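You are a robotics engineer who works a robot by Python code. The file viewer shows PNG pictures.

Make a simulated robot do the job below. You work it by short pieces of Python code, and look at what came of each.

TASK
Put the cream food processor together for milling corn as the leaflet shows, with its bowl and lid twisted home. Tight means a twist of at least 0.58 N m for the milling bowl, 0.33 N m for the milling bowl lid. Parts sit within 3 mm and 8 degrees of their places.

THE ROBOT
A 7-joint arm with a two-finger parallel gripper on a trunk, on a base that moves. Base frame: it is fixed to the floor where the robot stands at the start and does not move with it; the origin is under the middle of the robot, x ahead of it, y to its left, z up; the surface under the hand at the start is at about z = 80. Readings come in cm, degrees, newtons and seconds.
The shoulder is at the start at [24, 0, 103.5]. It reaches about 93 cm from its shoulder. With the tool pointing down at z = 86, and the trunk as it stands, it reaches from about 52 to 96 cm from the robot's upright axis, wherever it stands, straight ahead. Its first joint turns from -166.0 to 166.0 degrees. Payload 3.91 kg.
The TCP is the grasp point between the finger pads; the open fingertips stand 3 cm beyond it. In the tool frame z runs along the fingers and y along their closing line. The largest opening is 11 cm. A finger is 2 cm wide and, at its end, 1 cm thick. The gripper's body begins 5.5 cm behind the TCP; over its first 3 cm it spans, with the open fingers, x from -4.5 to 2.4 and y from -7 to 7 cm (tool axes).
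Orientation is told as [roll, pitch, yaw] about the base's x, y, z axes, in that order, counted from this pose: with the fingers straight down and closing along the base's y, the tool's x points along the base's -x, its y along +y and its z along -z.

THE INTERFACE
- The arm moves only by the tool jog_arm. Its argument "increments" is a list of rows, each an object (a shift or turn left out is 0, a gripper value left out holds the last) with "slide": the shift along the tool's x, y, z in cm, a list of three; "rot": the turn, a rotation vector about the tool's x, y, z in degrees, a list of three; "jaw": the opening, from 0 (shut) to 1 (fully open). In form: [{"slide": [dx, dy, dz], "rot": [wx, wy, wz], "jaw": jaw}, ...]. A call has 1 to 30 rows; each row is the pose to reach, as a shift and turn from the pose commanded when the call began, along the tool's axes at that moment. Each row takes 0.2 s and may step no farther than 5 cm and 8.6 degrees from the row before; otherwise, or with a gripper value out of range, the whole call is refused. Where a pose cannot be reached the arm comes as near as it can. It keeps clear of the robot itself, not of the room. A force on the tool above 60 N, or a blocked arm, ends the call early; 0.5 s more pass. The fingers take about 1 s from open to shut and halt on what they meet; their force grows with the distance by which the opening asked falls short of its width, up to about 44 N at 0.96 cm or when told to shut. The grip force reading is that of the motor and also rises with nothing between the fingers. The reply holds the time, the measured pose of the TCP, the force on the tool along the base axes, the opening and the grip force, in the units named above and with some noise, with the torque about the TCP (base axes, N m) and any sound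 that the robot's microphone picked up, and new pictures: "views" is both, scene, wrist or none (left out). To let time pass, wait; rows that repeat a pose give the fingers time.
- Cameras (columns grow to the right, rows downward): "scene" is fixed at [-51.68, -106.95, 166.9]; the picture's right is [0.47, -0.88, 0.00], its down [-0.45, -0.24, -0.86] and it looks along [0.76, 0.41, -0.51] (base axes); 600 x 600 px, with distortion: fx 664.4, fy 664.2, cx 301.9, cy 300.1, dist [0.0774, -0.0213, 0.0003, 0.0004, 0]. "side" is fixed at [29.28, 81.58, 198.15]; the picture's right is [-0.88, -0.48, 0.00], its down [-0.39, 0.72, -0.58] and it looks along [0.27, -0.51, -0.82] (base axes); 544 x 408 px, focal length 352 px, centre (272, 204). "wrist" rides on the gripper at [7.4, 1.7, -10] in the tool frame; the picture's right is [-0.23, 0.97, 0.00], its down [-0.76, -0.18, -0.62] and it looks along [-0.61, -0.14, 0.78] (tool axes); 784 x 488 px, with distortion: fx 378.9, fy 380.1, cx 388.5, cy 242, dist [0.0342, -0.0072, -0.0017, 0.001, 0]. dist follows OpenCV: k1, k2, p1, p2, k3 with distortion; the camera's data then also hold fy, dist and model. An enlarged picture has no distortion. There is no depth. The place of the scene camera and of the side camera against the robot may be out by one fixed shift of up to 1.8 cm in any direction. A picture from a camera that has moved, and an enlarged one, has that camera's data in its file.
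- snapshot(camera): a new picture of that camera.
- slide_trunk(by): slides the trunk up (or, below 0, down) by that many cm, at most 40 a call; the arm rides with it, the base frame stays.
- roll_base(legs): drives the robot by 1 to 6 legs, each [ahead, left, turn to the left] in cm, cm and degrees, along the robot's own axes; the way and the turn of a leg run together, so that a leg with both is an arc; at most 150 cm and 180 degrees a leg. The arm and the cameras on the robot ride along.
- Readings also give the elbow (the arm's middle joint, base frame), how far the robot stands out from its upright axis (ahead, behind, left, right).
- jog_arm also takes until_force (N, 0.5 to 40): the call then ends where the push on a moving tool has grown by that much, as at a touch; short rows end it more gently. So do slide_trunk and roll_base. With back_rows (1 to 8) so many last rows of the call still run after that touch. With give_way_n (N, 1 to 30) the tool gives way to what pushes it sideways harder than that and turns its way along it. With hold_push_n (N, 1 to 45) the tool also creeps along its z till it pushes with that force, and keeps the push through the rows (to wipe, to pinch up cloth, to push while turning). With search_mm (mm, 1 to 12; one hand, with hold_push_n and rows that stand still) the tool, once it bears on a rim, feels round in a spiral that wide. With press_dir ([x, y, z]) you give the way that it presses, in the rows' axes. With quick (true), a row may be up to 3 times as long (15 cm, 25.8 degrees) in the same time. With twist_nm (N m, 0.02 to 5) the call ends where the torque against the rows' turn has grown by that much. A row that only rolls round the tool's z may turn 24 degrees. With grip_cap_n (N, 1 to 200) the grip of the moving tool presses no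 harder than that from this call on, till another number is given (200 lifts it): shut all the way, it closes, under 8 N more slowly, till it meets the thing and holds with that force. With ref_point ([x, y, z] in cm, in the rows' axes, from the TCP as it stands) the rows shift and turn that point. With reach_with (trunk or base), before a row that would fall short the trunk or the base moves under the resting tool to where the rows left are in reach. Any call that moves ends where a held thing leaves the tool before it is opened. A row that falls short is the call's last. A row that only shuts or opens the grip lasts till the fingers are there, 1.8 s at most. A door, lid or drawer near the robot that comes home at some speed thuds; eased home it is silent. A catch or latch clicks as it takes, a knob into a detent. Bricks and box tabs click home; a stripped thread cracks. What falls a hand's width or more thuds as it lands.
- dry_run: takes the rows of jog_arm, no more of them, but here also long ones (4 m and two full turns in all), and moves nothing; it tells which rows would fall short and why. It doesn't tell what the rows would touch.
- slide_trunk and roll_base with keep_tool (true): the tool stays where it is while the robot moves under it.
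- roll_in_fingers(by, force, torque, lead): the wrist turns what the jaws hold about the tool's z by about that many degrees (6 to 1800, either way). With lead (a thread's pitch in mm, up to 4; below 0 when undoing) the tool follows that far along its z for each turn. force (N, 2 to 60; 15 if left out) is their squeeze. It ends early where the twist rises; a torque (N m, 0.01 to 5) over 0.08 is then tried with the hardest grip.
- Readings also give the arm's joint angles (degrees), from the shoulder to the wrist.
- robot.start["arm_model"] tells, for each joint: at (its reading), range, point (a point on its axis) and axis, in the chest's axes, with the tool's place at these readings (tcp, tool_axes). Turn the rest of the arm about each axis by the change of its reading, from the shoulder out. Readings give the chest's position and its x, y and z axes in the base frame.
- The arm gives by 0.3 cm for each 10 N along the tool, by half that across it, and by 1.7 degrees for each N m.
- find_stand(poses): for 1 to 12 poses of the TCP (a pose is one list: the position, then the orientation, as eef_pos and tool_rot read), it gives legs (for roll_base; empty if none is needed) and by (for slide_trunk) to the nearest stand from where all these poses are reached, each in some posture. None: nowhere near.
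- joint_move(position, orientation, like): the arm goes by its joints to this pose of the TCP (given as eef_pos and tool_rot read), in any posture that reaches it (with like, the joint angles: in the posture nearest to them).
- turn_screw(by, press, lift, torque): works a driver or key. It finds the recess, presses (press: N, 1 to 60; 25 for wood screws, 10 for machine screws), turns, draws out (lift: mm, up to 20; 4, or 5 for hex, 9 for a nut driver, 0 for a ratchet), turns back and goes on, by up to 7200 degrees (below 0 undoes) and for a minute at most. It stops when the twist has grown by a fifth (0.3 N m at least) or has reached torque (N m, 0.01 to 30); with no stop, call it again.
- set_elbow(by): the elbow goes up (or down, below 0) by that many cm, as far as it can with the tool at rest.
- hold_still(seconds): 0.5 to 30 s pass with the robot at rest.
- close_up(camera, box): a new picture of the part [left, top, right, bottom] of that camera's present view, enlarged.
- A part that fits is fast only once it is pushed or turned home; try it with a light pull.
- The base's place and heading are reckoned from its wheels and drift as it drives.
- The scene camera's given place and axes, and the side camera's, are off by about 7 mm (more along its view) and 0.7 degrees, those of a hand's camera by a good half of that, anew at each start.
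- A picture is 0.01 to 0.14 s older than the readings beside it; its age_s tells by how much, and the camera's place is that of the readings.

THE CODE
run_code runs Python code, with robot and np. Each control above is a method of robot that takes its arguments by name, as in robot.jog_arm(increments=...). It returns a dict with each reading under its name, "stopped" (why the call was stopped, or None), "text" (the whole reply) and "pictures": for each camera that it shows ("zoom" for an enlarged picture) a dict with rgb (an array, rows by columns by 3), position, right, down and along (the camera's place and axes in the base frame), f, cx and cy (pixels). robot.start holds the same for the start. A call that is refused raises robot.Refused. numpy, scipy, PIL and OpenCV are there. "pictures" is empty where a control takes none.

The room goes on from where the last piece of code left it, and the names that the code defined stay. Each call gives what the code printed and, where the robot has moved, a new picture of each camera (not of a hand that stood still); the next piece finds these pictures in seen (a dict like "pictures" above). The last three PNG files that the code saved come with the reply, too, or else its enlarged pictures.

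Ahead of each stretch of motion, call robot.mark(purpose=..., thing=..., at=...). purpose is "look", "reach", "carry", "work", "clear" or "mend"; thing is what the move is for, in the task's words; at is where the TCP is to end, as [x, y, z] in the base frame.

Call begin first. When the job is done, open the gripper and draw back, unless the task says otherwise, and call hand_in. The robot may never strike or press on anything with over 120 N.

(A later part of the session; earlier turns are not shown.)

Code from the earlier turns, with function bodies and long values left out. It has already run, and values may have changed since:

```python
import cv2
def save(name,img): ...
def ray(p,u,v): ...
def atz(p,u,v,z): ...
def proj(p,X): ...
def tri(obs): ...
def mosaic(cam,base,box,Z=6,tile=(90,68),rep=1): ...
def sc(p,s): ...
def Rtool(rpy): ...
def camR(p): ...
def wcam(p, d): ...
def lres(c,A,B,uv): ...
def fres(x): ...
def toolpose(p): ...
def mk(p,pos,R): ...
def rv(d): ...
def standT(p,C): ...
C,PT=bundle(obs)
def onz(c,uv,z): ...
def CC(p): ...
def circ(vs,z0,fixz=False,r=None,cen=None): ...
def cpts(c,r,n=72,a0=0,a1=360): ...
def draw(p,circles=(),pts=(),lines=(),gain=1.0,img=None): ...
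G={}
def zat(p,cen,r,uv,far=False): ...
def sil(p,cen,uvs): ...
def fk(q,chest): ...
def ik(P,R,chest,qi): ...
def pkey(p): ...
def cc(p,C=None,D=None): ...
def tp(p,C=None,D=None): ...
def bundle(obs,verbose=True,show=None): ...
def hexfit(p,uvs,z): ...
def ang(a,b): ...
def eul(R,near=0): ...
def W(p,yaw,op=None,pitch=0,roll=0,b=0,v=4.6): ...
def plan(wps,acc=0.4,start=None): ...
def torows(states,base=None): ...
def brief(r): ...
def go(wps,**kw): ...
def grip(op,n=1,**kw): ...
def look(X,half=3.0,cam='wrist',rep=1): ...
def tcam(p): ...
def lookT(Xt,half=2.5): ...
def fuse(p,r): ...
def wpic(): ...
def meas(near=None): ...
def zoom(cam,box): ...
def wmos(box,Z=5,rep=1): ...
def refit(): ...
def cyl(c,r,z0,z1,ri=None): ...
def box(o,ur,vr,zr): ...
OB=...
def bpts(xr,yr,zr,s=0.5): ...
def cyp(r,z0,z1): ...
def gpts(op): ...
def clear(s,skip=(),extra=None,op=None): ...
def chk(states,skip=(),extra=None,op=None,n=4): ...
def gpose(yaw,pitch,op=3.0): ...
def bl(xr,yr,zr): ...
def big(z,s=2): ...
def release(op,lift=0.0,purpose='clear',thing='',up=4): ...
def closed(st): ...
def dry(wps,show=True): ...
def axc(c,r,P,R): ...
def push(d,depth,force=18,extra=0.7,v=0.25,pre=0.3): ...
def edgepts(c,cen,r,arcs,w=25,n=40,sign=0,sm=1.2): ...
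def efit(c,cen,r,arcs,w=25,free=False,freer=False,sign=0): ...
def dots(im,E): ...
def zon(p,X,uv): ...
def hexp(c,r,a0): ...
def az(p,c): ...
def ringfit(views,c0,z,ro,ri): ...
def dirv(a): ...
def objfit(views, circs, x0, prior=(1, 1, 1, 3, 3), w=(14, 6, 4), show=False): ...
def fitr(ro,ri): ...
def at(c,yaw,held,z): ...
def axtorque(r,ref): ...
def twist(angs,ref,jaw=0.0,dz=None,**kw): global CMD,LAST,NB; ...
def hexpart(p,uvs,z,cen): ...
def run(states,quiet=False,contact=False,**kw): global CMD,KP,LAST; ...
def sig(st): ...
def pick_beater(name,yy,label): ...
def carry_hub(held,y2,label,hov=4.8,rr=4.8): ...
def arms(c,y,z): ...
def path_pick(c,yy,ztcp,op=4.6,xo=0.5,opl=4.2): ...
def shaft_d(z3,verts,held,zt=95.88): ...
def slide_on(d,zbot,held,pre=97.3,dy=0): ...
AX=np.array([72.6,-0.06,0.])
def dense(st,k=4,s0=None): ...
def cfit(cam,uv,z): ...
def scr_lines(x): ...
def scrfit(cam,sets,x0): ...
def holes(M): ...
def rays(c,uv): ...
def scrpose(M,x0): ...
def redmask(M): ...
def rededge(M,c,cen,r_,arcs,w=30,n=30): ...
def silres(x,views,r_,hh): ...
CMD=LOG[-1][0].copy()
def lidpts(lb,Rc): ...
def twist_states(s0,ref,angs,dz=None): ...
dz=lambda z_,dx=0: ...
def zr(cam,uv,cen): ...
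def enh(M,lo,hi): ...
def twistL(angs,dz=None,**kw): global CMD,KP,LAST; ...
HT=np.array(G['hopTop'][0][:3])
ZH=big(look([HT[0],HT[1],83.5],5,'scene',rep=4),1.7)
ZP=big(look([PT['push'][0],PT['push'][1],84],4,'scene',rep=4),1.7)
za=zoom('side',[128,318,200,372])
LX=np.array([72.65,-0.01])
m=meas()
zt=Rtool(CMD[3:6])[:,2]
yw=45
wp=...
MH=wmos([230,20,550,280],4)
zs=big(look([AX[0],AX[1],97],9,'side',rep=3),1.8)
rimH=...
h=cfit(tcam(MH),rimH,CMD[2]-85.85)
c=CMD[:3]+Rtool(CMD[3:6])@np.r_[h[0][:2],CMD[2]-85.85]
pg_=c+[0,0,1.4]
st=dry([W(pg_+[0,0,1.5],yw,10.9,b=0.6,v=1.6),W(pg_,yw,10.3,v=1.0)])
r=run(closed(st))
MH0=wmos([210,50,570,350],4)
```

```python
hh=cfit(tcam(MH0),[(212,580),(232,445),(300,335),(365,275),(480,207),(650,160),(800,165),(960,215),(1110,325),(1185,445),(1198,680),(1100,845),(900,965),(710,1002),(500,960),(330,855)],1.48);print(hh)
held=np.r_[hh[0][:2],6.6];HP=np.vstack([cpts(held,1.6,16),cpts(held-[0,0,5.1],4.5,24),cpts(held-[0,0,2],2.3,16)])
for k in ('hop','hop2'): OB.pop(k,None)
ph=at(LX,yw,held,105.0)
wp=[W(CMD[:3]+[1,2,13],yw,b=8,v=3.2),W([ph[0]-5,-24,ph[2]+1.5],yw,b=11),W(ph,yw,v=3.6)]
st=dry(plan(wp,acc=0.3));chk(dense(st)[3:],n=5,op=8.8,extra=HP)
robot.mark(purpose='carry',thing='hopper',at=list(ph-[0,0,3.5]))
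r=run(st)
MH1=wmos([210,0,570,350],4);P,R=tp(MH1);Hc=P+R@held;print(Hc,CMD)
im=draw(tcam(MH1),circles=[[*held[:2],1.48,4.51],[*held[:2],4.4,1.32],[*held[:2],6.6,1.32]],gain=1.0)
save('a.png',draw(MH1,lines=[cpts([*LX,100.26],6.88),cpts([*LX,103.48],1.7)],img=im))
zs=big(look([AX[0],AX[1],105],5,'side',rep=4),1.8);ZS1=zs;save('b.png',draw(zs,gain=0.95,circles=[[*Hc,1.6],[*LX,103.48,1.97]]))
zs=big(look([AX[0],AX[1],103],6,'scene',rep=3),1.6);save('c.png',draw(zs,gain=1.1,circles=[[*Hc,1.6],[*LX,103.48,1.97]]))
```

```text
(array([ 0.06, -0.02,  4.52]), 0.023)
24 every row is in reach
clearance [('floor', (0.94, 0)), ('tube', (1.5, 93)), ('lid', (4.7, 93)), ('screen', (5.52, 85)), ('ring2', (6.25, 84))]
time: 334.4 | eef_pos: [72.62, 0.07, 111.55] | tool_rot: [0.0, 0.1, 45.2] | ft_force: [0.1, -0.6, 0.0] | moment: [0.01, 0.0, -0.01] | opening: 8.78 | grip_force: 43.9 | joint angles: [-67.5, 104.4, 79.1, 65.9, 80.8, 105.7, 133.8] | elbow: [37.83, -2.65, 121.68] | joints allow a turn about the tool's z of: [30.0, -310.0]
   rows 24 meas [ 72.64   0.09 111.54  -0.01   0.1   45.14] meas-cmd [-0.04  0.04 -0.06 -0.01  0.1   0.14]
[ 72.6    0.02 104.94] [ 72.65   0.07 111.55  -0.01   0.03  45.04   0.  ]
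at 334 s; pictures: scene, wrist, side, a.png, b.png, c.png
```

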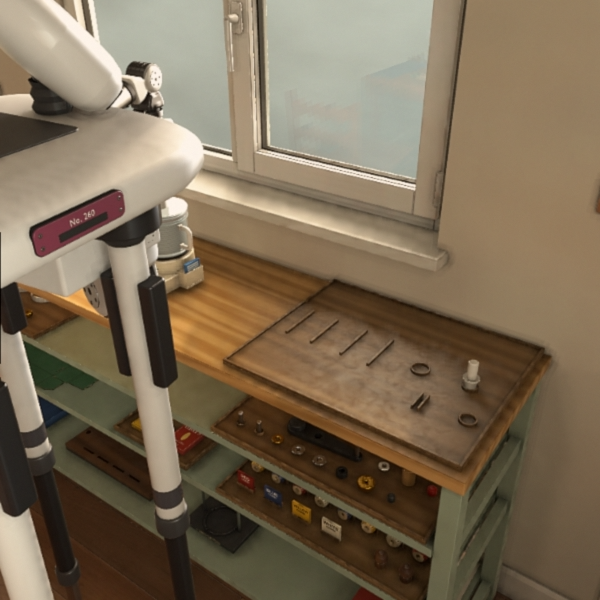

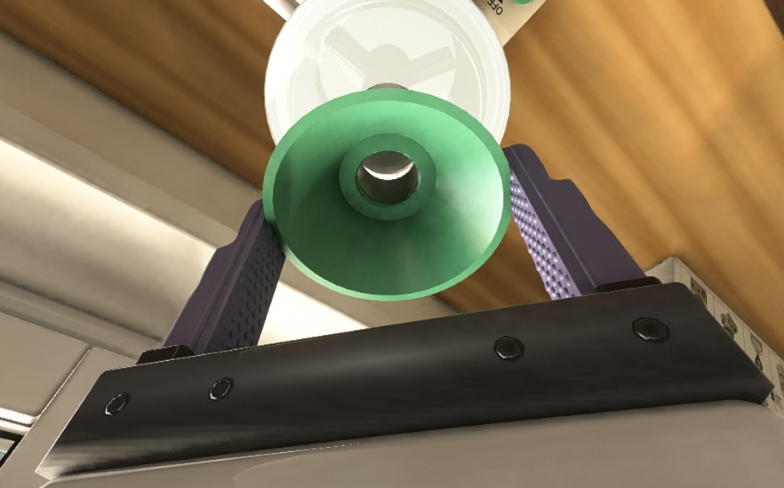

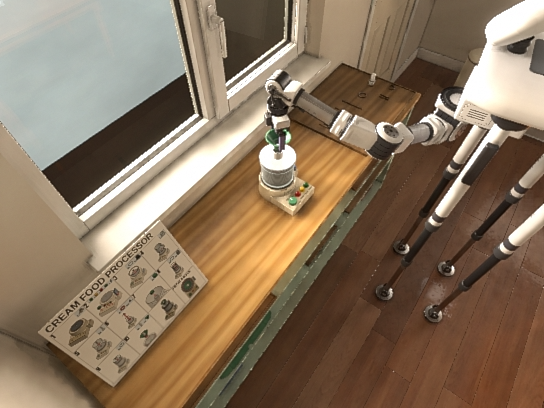

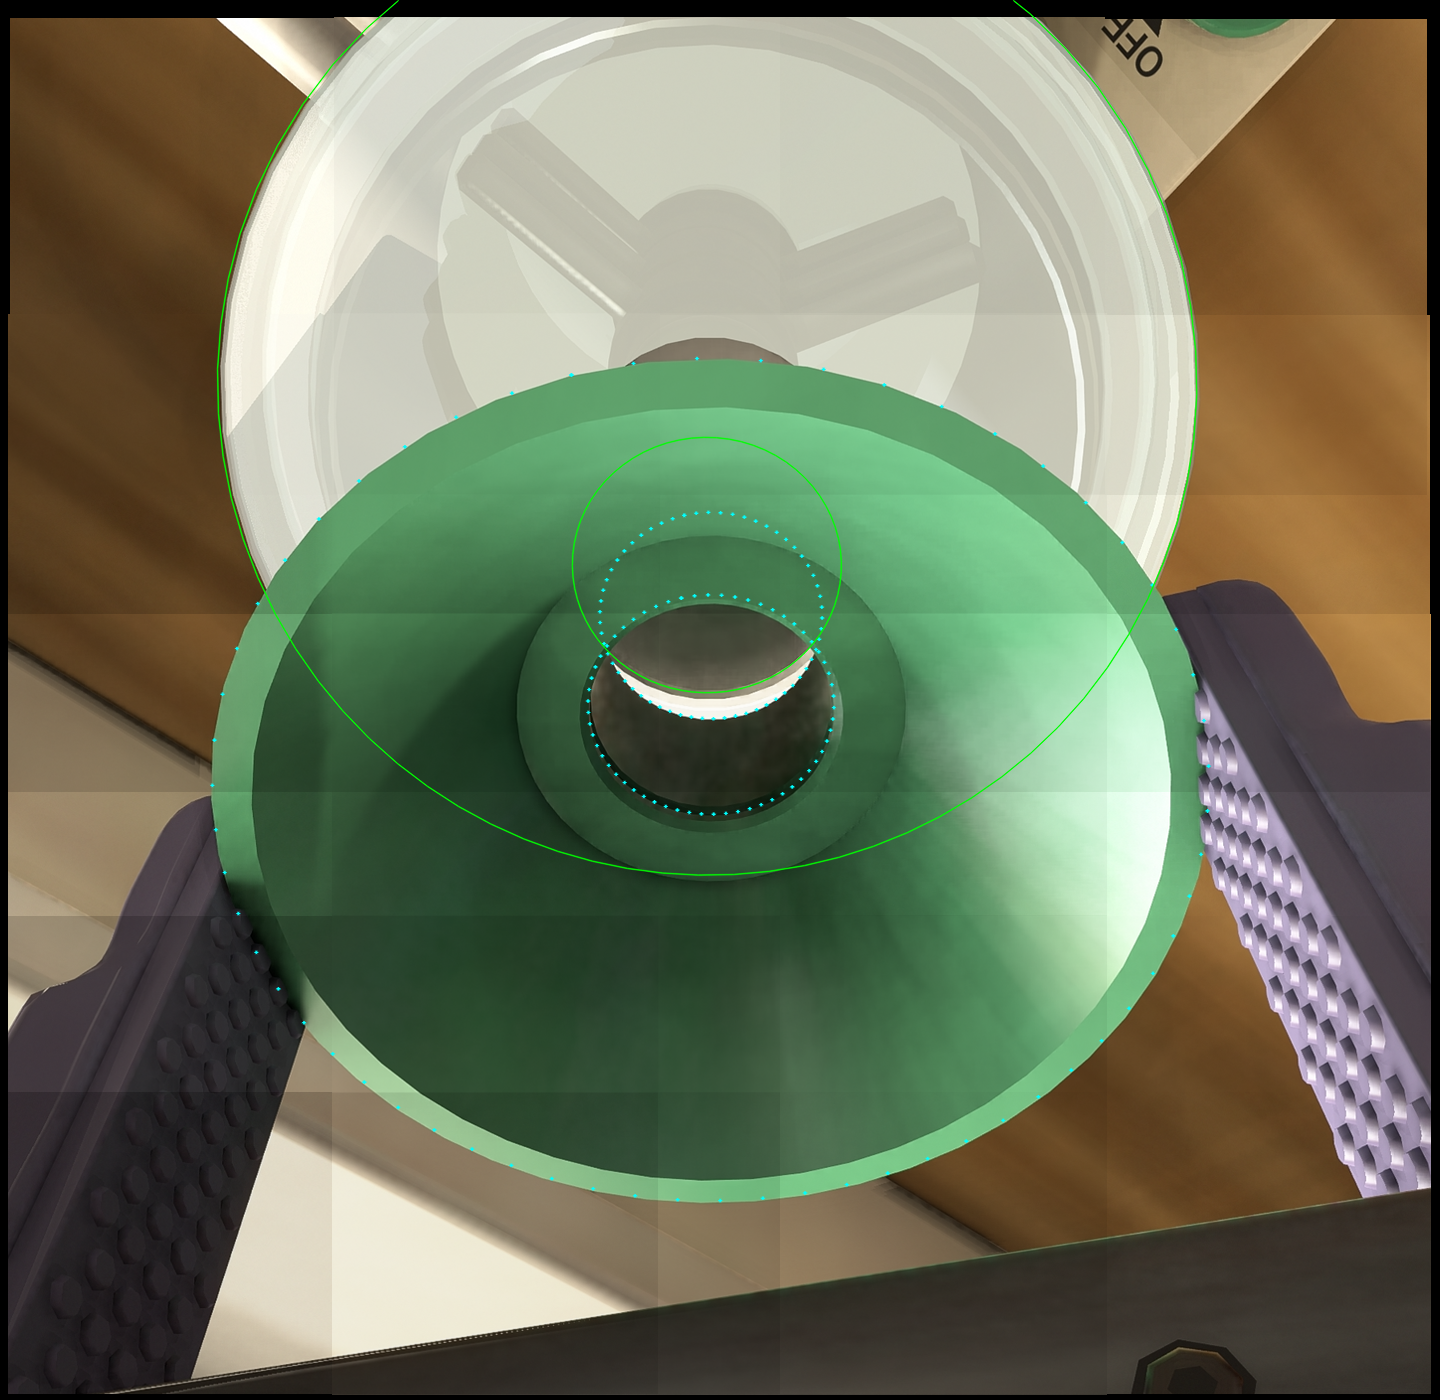

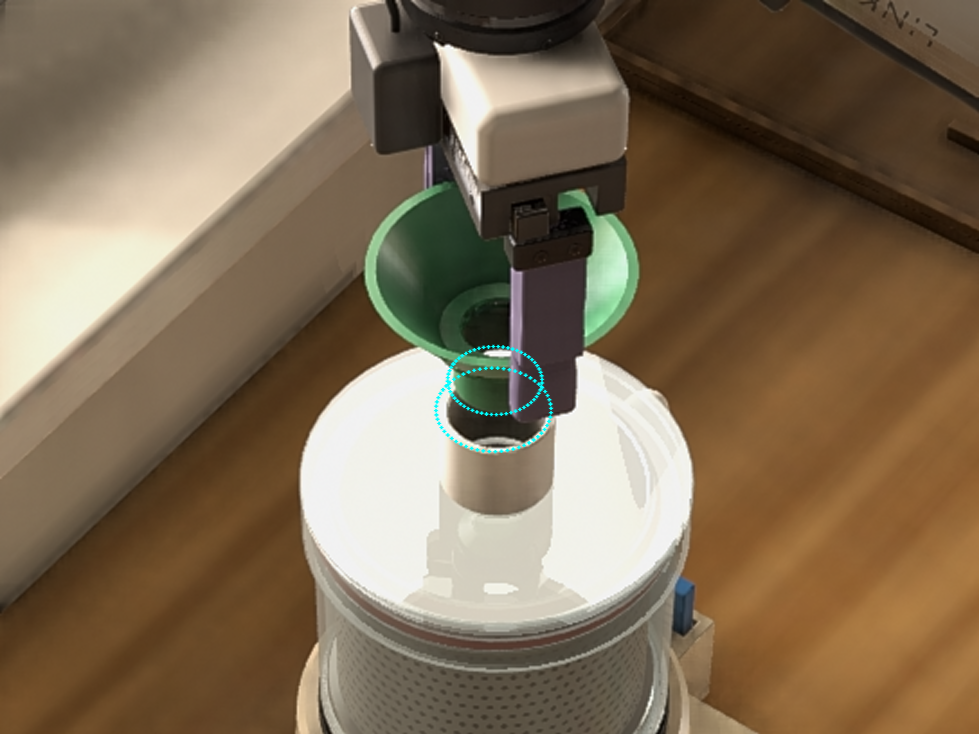

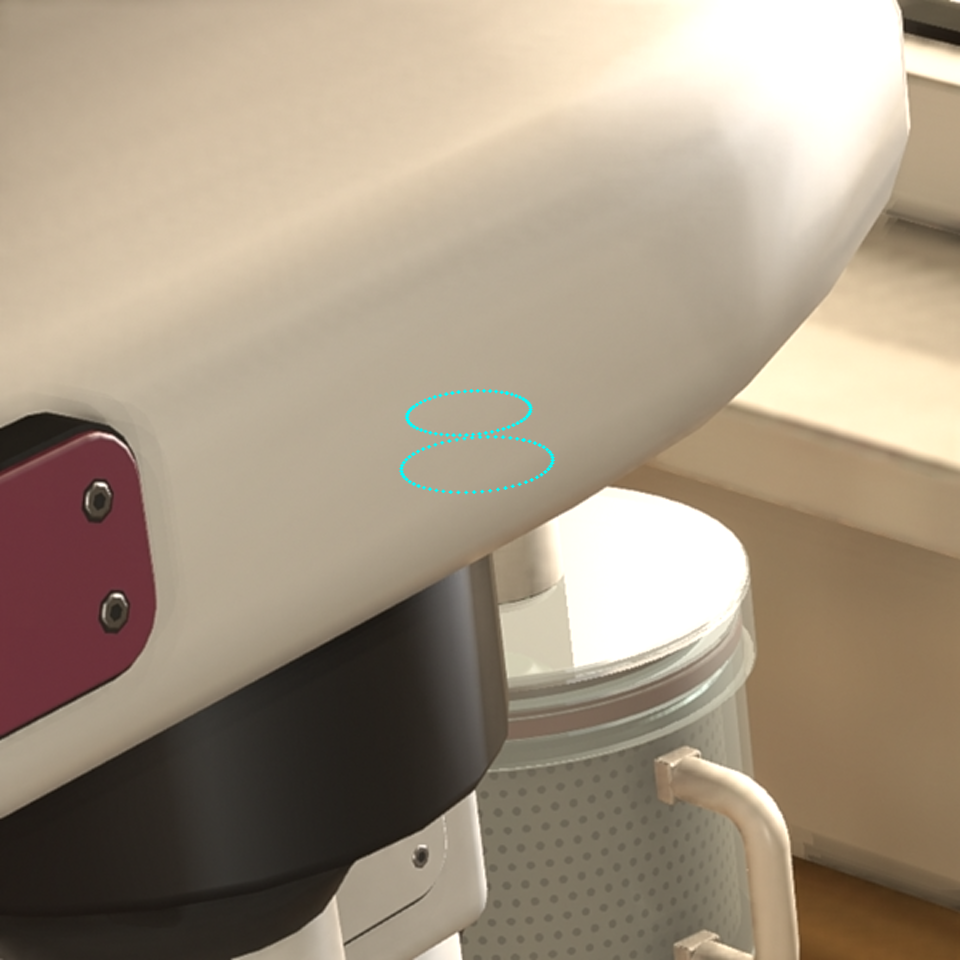

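```python
d=np.array([0.03,-0.02])
robot.mark(purpose='work',thing='hopper',at=list(CMD[:3]+[d[0],d[1],101.6-Hc[2]]))
p=CMD[:3]+[d[0],d[1],0];dz=lambda z_: p+[0,0,z_-Hc[2]];o=dict(pitch=CMD[4],roll=CMD[3]);y1=CMD[5]
st=dry([W(dz(103.9),y1,v=0.6,**o),W(dz(103.1),y1,v=0.3,**o),W(dz(102.0),y1,v=0.45,**o),W(dz(100.85),y1,v=0.25,**o)])
r=run(st,until_force=15,contact=True)
P,R=tp(wpic());Hc2=P+R@held;print('spout bottom',Hc2)
zs=big(look([AX[0],AX[1],104],5,'side',rep=4),1.8);save('b.png',draw(zs,gain=0.95))
MH2=wmos([210,0,570,350],3)
save('a.png',draw(tcam(MH2),circles=[[*held[:2],1.48,4.51],[*held[:2],4.4,1.32],[*held[:2],6.6,1.32]],gain=1.0))
```

```text
12 every row is in reach
time: 337.1 | eef_pos: [72.77, -0.03, 107.81] | tool_rot: [0.0, -0.3, 45.1] | ft_force: [0.2, -0.3, 6.5] | moment: [0.06, 0.01, 0.03] | opening: 8.78 | grip_force: 43.4 | joint angles: [-68.7, 101.5, 80.7, 69.3, 82.4, 102.6, 132.4] | elbow: [37.99, -1.75, 119.76] | joints allow a turn about the tool's z of: [40.0, -310.0]
   rows 12 meas [ 72.77  -0.   107.83   0.03  -0.19  45.07] meas-cmd [ 0.09 -0.06  0.36  0.04 -0.22  0.04]
spout bottom [ 72.75  -0.04 101.23]
at 337 s; pictures: scene, wrist, side, b.png, a.png
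```

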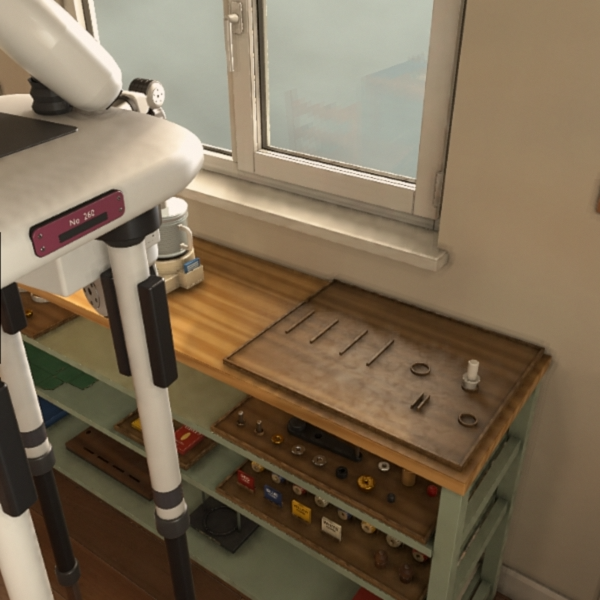

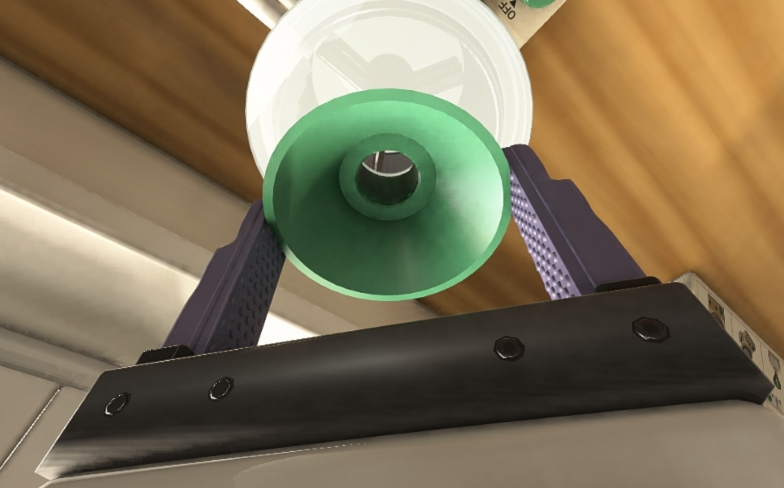

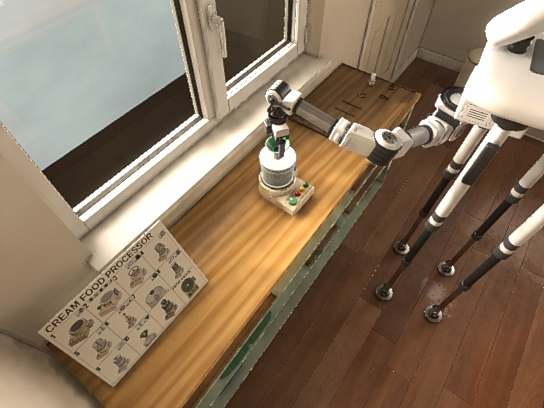

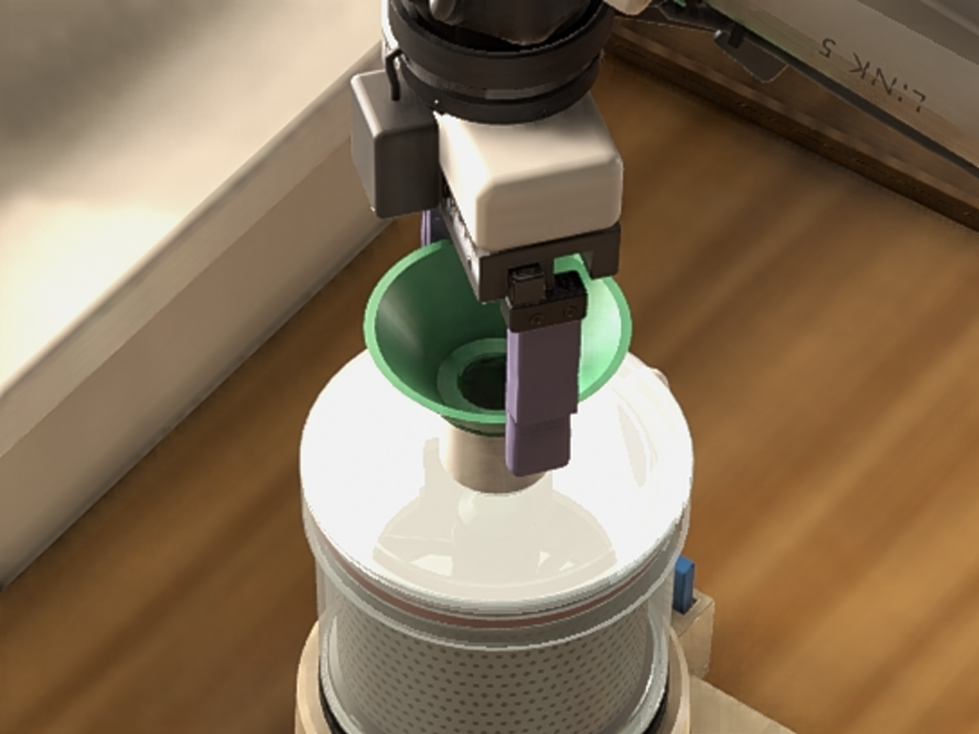

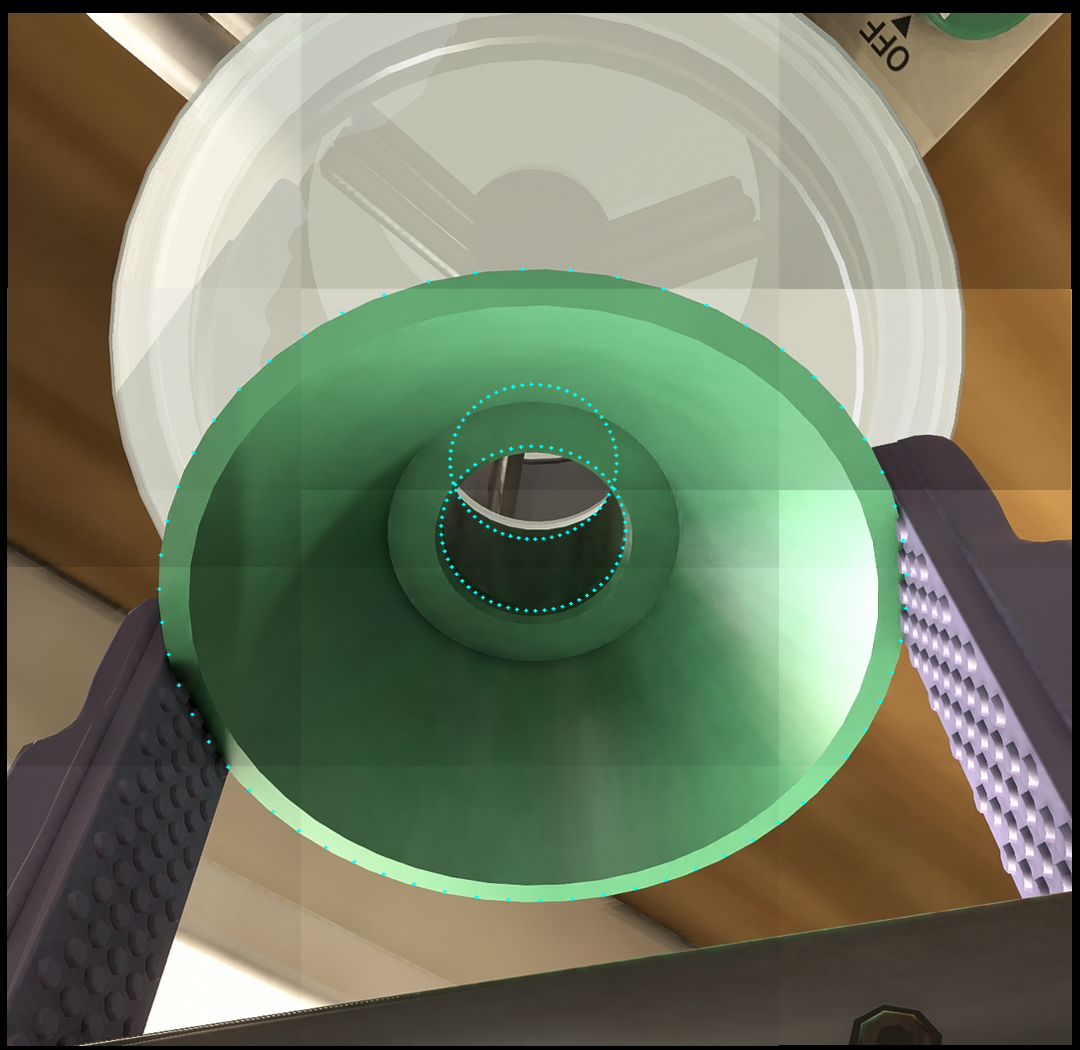

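```python
crop=enh(ZH,10,110)[500:720,370:660]
save('a.png',cv2.resize(crop,None,fx=4,fy=4,interpolation=cv2.INTER_CUBIC))
im=draw(ZH,circles=[[51.08,-71.23,82.97,2.3],[51.08,-71.23,80.72,1.6]],img=enh(ZH,10,110))
save('b.png',cv2.resize(im[500:720,370:660],None,fx=4,fy=4,interpolation=cv2.INTER_CUBIC))
```

```text
at 337 s; pictures: a.png, b.png
```

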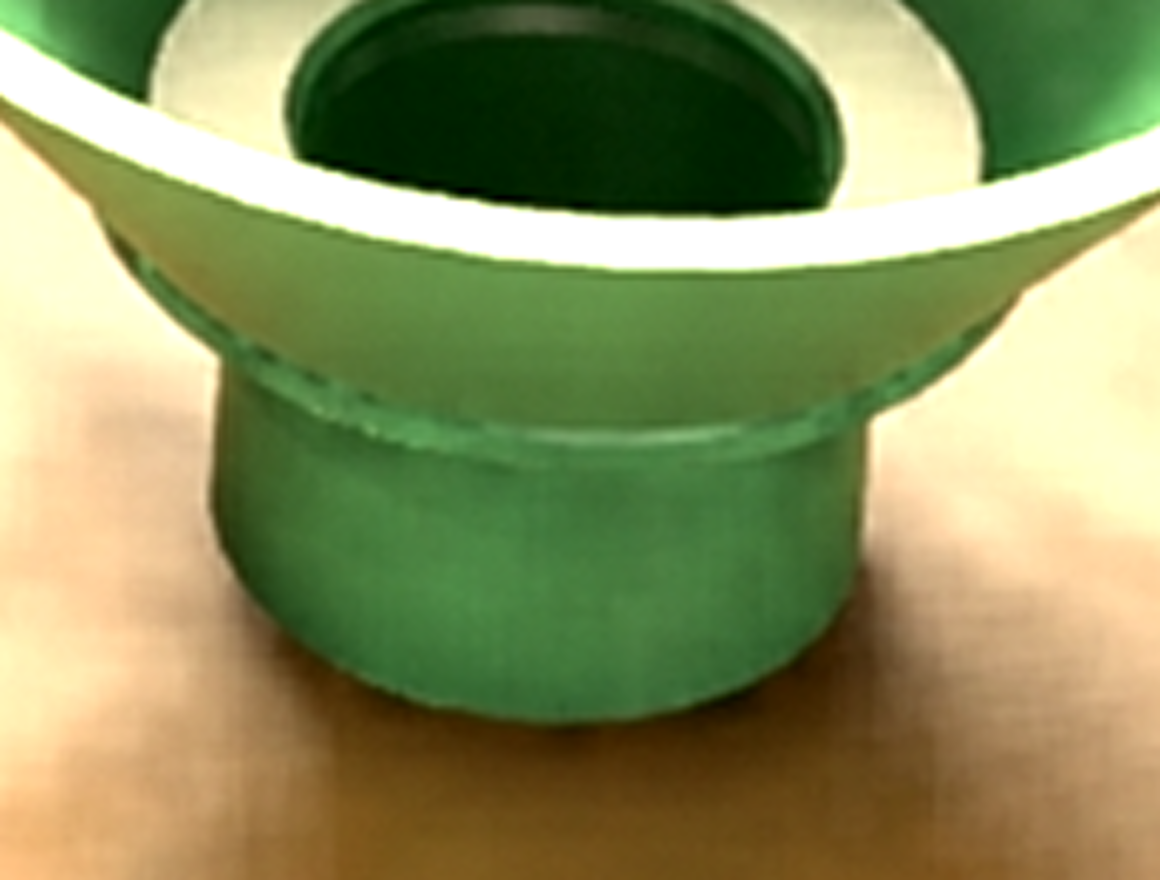

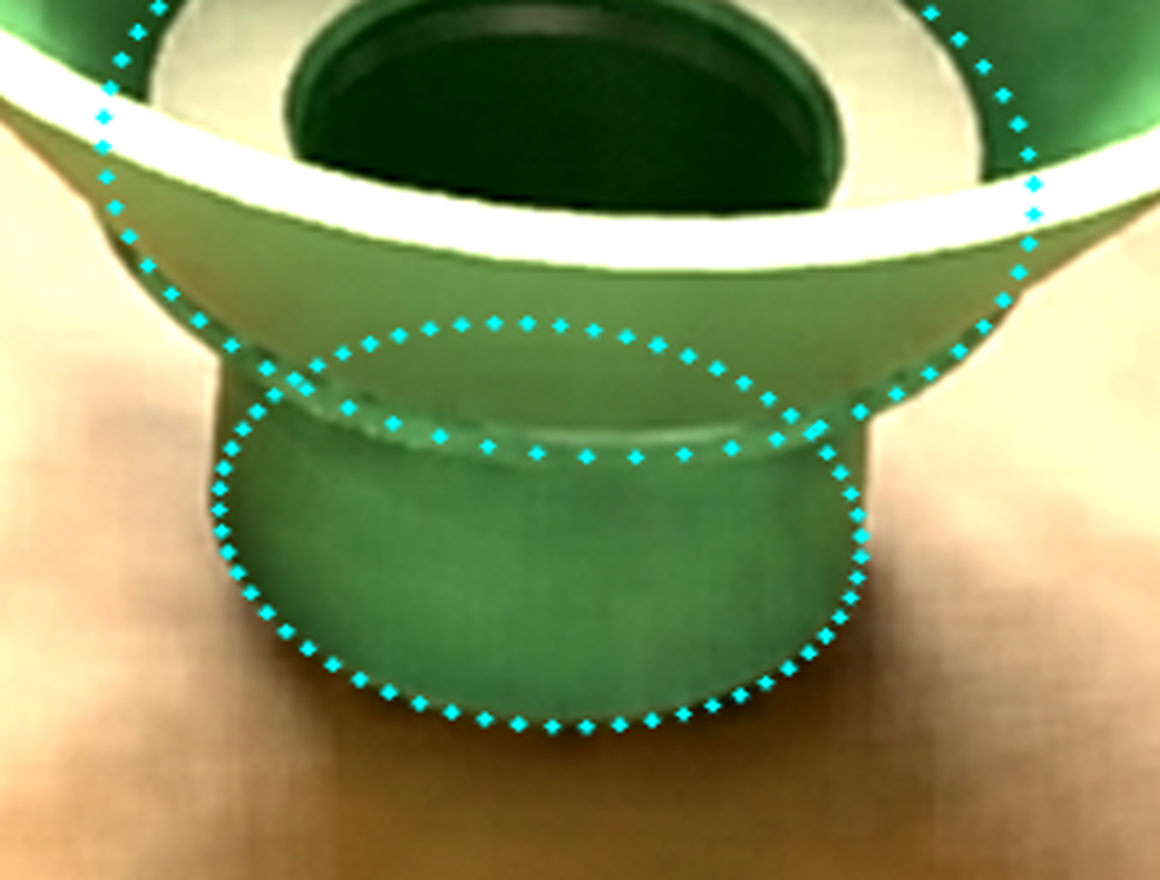

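```python
st=dry([W(CMD[:3]+[0,0,-0.5],y1,v=0.25,**o)])
r=run(np.vstack([st,st[-1]]),until_force=14,contact=True)
P,R=tp(wpic());print('spout bottom',P+R@held)
```

```text
2 every row is in reach
time: 337.9 | eef_pos: [72.76, -0.03, 107.81] | tool_rot: [0.0, -0.3, 45.1] | ft_force: [2.6, 1.8, 15.8] | moment: [0.01, 0.13, -0.03] | opening: 8.78 | grip_force: 43.8 | joint angles: [-68.6, 101.5, 80.7, 69.2, 82.5, 102.5, 132.5] | elbow: [37.39, -2.11, 119.83] | joints allow a turn about the tool's z of: [40.0, -310.0]
   rows 3 meas [ 72.76  -0.   107.83   0.02  -0.21  45.07] meas-cmd [ 0.08 -0.06  0.86  0.03 -0.24  0.04]
spout bottom [ 72.74  -0.04 101.23]
at 338 s; pictures: scene, wrist, side
```

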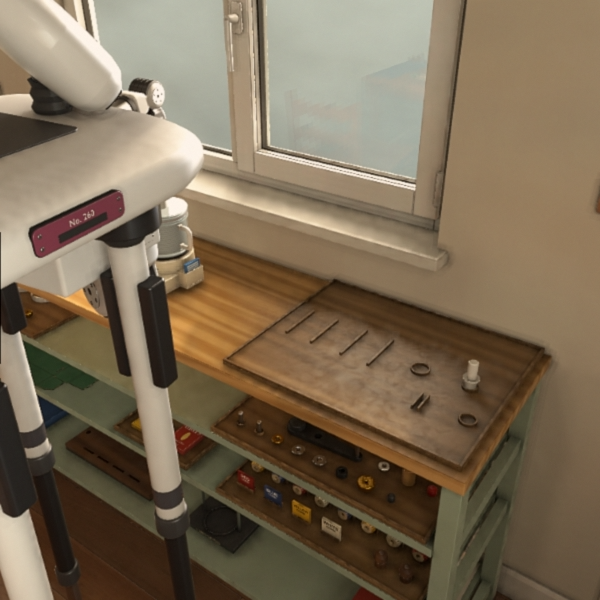

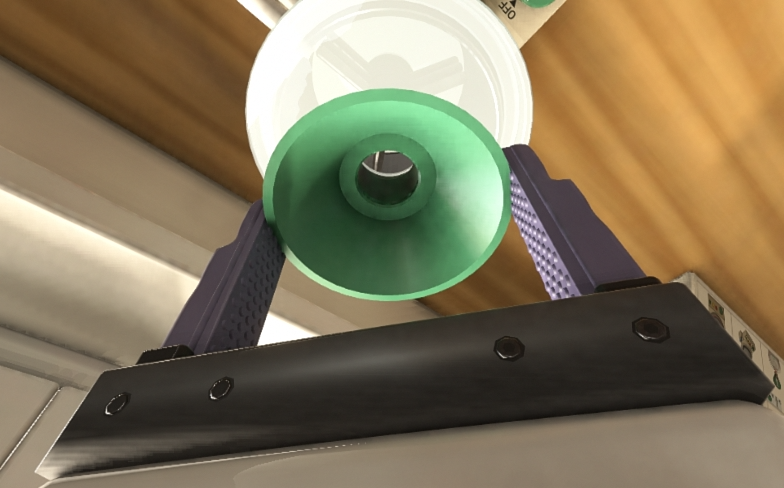

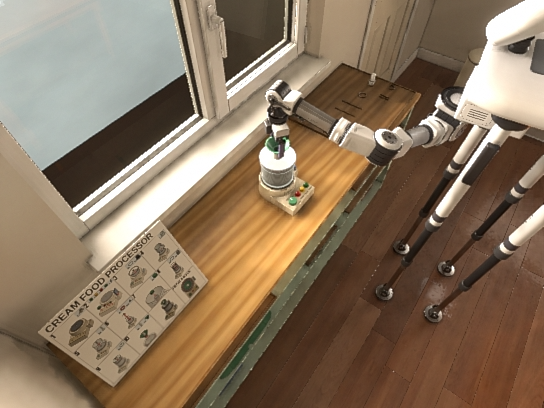

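```python
OB['hopper']=cyl(LX,4.5,103.4,106.4)
release(10.6,0.8,thing='hopper',up=5)
PU=PT['push'].copy();pg_=np.r_[PU[:2],88.2]
wp=[W([CMD[0],CMD[1],112.5],yw,10.6,b=1.5),W([69,-14,112.5],yw,9.5,b=7),W([62.5,-66,103],yw,4.0,b=12),W(pg_+[0,0,9],yw,4.0,b=4),W(pg_+[0,0,3.6],yw,4.0,v=2.4)]
st=dry(wp);chk(dense(st),n=6);print(sig(st))
robot.mark(purpose='reach',thing='pusher',at=list(pg_))
r=run(st);print(CMD)
z=big(look(PU-[0,0,2],3.5),1.7)
save('a.png',draw(z,circles=[[*PU,1.0],[PU[0],PU[1],83.6,1.65]],gain=1.2))
```

```text
24 every row is in reach
clearance [('hopper', (0.78, 4)), ('push', (1.43, 96)), ('tube', (3.51, 0)), ('lid', (4.47, 0)), ('screen', (5.07, 0)), ('ring2', (5.77, 0))]
[0.07 0.05 0.07 0.07 0.1  0.07]
time: 343.9 | eef_pos: [61.27, -86.14, 91.78] | tool_rot: [0.1, 0.0, 45.1] | ft_force: [0.1, -0.1, -0.6] | moment: [0.0, 0.02, -0.02] | opening: 4.07 | grip_force: 0.1 | joint angles: [23.5, 96.0, 100.3, 59.5, 79.6, 84.2, 52.8] | elbow: [53.01, -51.21, 115.4] | joints allow a turn about the tool's z of: [120.0, -230.0]
   rows 24 meas [ 61.29 -86.13  91.77   0.01   0.03  45.11] meas-cmd [-0.17 -0.02 -0.03  0.01  0.03  0.11]
[ 61.4  -86.11  91.79   0.01   0.    44.97   4.  ]
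at 344 s; pictures: scene, wrist, side, a.png
```

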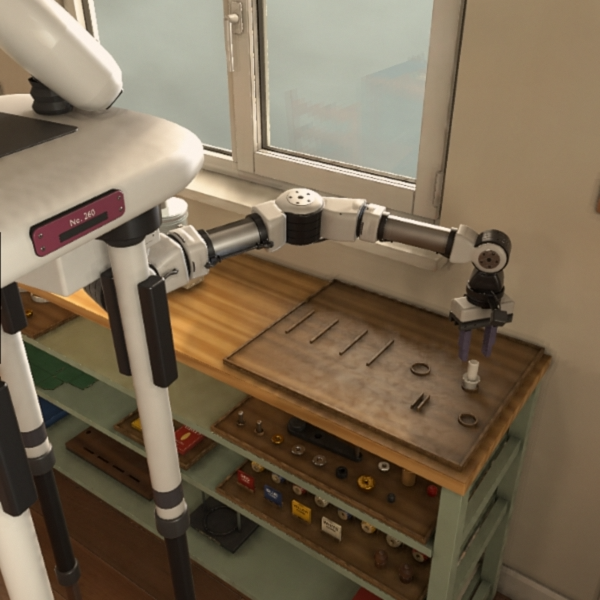

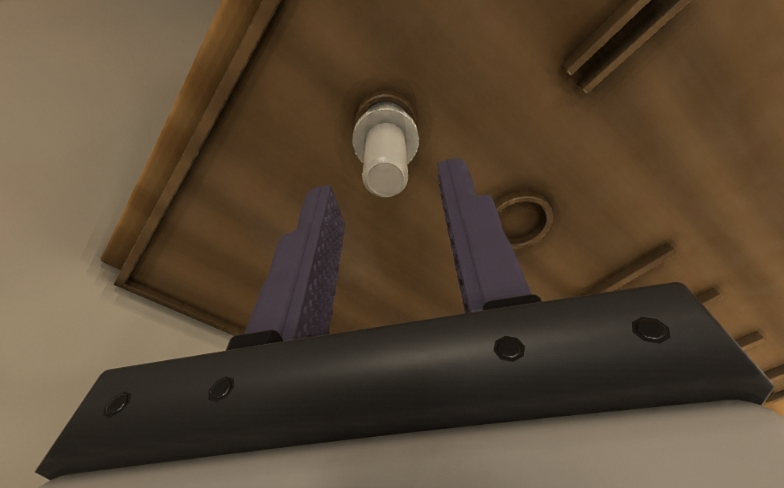

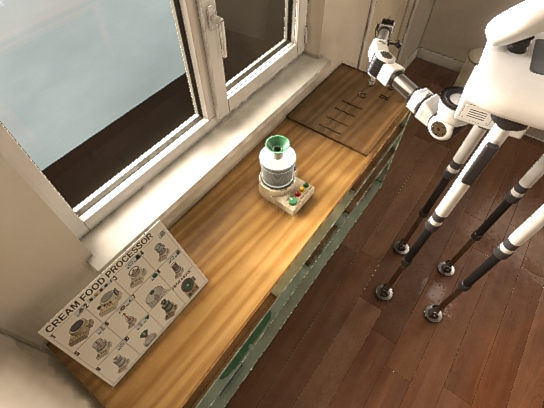

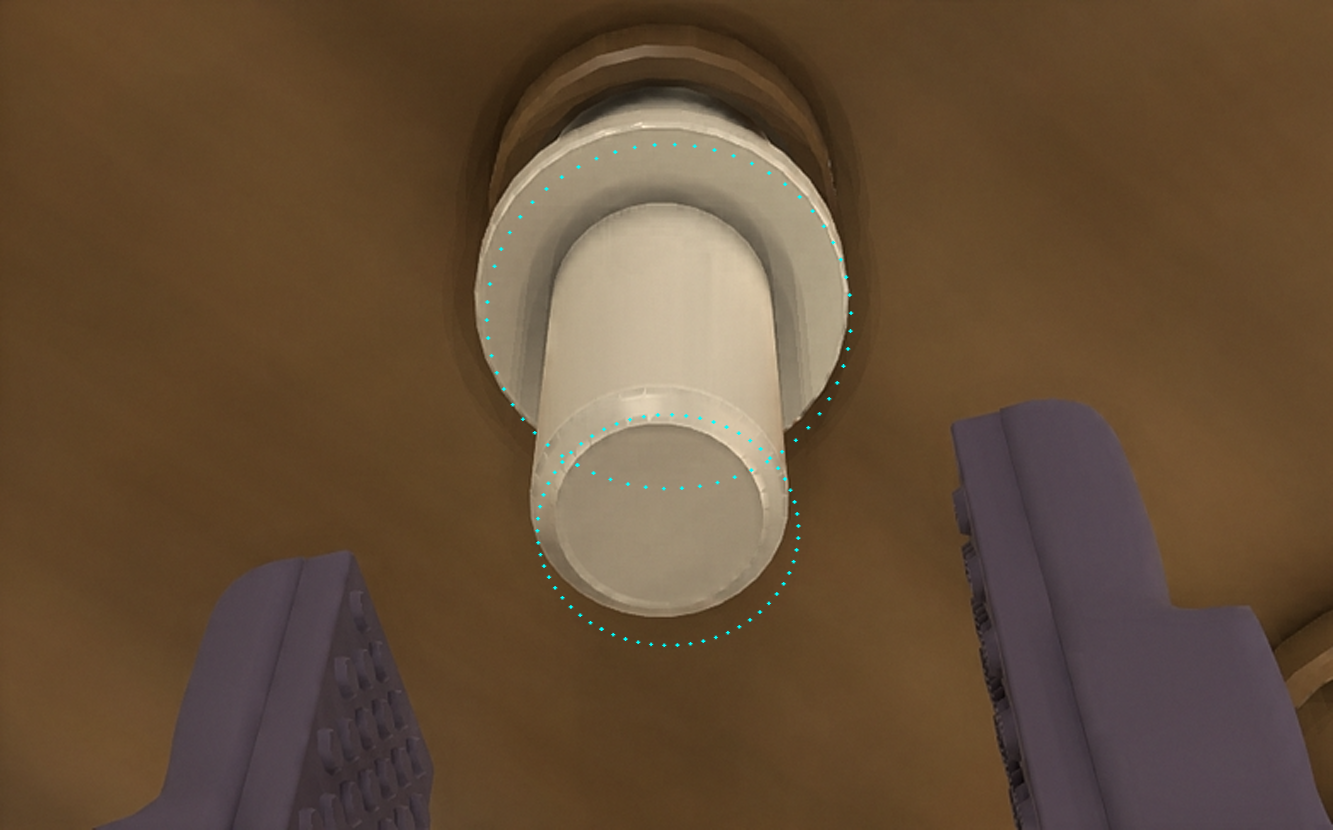

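```python
t1=onz(tcam(z),[(660,515)],CMD[2]-87.42)[0];print(t1)
c=CMD[:3]+Rtool(CMD[3:6])@t1;pg_=np.r_[c[:2],88.2];print(c)
st=dry([W(pg_+[0,0,1.6],yw,3.8,b=0.6,v=1.6),W(pg_,yw,3.4,v=1.0)])
robot.mark(purpose='reach',thing='pusher',at=list(pg_))
r=run(closed(st))
z=big(lookT([0,0,3.2],3.2),1.7);ZP0=z
save('a.png',draw(tcam(z),circles=[[0,0,0.78,0.8],[0,0,4.6,1.68],[0,0,7.48,1.22],[0,0,4.6,0.99]],gain=1.2))
```

```text
[ 0.02 -0.13  4.37]
[ 61.48 -86.22  87.42]
4 every row is in reach
time: 345.8 | eef_pos: [61.53, -86.26, 88.31] | tool_rot: [0.1, -0.1, 45.1] | ft_force: [-0.1, 0.5, -0.9] | mean force: [-0.05, 0.07, -0.02] | moment: [-0.03, 0.05, -0.03] | opening: 1.81 | grip_force: 43.8 | joint angles: [24.2, 93.1, 101.8, 58.3, 81.1, 81.8, 53.2] | elbow: [52.83, -51.47, 113.66] | joints allow a turn about the tool's z of: [110.0, -230.0]
   rows 6 meas [ 61.53 -86.25  88.29   0.04  -0.05  45.1 ] meas-cmd [ 0.05 -0.03  0.09  0.04 -0.05  0.1 ]
at 346 s; pictures: scene, wrist, side, a.png
```

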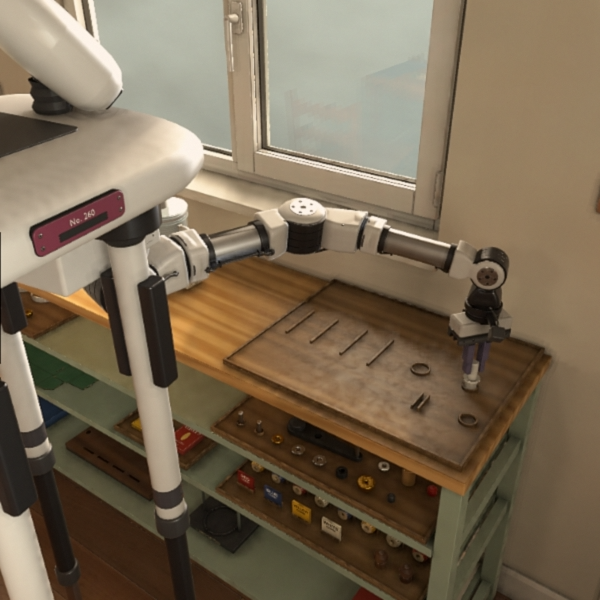

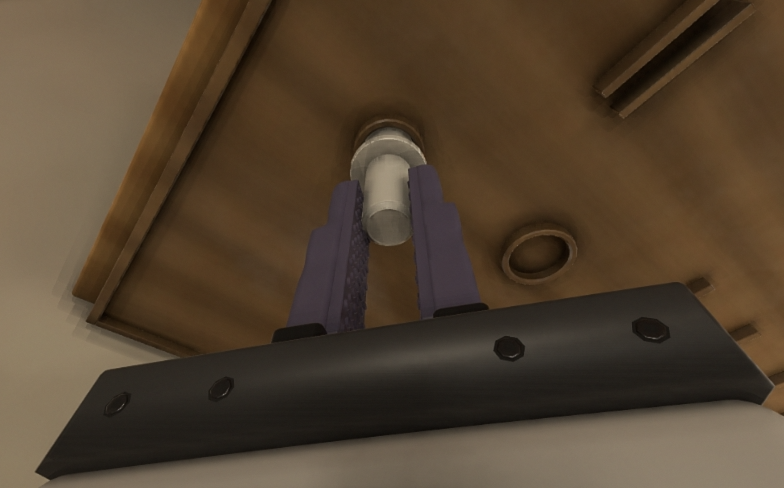

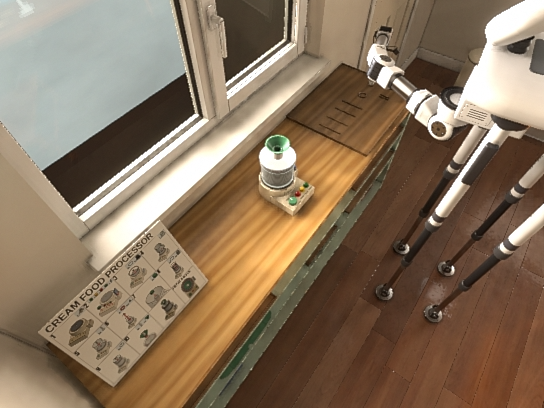

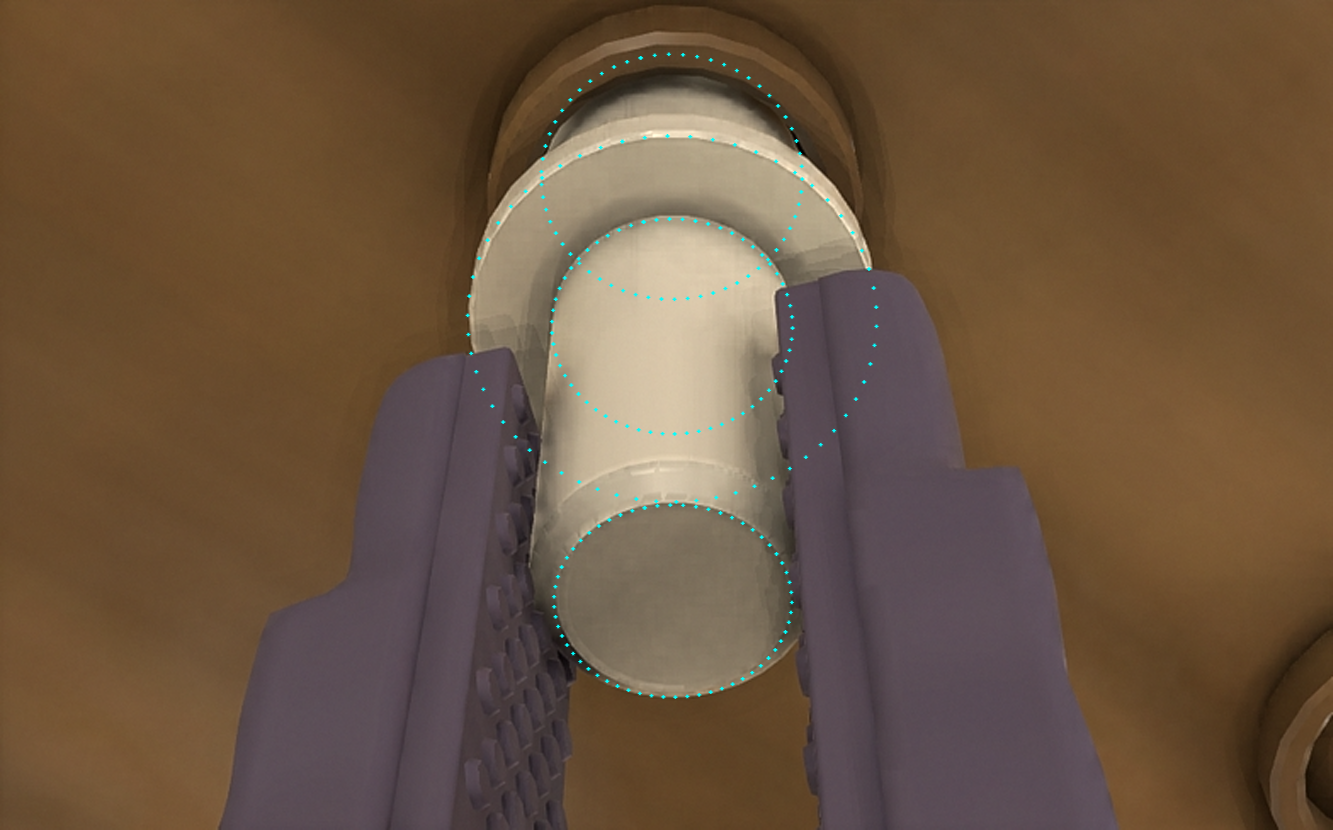

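```python
held=np.array([0.01,0,7.52]);HP=np.vstack([cpts(held,1.25,12),cpts(held-[0,0,2.7],1.7,12)]);del OB['push']
ph=at(LX,yw,held,106.9)
wp=[W(CMD[:3]+[0,0,4],yw,b=1.5,v=2.2),W(CMD[:3]+[1,6,17],yw,b=8),W([ph[0]-3,-20,ph[2]+2.6],yw,b=10),W(ph+[0,0,1.8],yw,b=1.5,v=3.6),W(ph,yw,v=1.5)]
st=dry(plan(wp,acc=0.35));chk(dense(st)[4:],n=5,op=1.8,extra=HP)
robot.mark(purpose='carry',thing='pusher',at=list(ph-[0,0,6]))
r=run(st)
MP=wmos([270,0,510,260],5);P,R=tp(MP);Pc=P+R@held;print(Pc,CMD)
im=draw(tcam(MP),circles=[[0.01,0,0.78,0.8],[0.01,0,4.6,1.68],[0.01,0,7.45,1.22]],gain=1.0)
save('a.png',draw(MP,lines=[cpts([*LX,106.35],4.51),cpts([*LX,103.55],1.32),cpts([*LX,103.55],2.07)],img=im))
zs=big(look([AX[0],AX[1],106],5,'side',rep=4),1.8);save('b.png',draw(zs,gain=0.95))
```

```text
27 every row is in reach
clearance [('hopper', (0.5, 104)), ('floor', (1.4, 0)), ('tube', (3.4, 104)), ('lid', (6.6, 104)), ('screen', (8.23, 104))]
time: 351.7 | eef_pos: [72.59, -0.0, 114.41] | tool_rot: [0.2, -0.1, 45.1] | ft_force: [-1.0, 0.1, 0.3] | moment: [-0.01, -0.01, 0.04] | opening: 1.81 | grip_force: 43.4 | joint angles: [-66.3, 107.6, 79.4, 62.7, 78.8, 107.2, 135.0] | elbow: [38.36, -3.74, 123.24] | joints allow a turn about the tool's z of: [30.0, -310.0]
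   rows 27 meas [ 72.62  -0.   114.41   0.11  -0.09  45.16] meas-cmd [-0.03 -0.   -0.01  0.11 -0.09  0.16]
[ 72.62   0.01 106.89] [ 72.64  -0.   114.42   0.01   0.    45.02   0.  ]
at 352 s; pictures: scene, wrist, side, a.png, b.png
```

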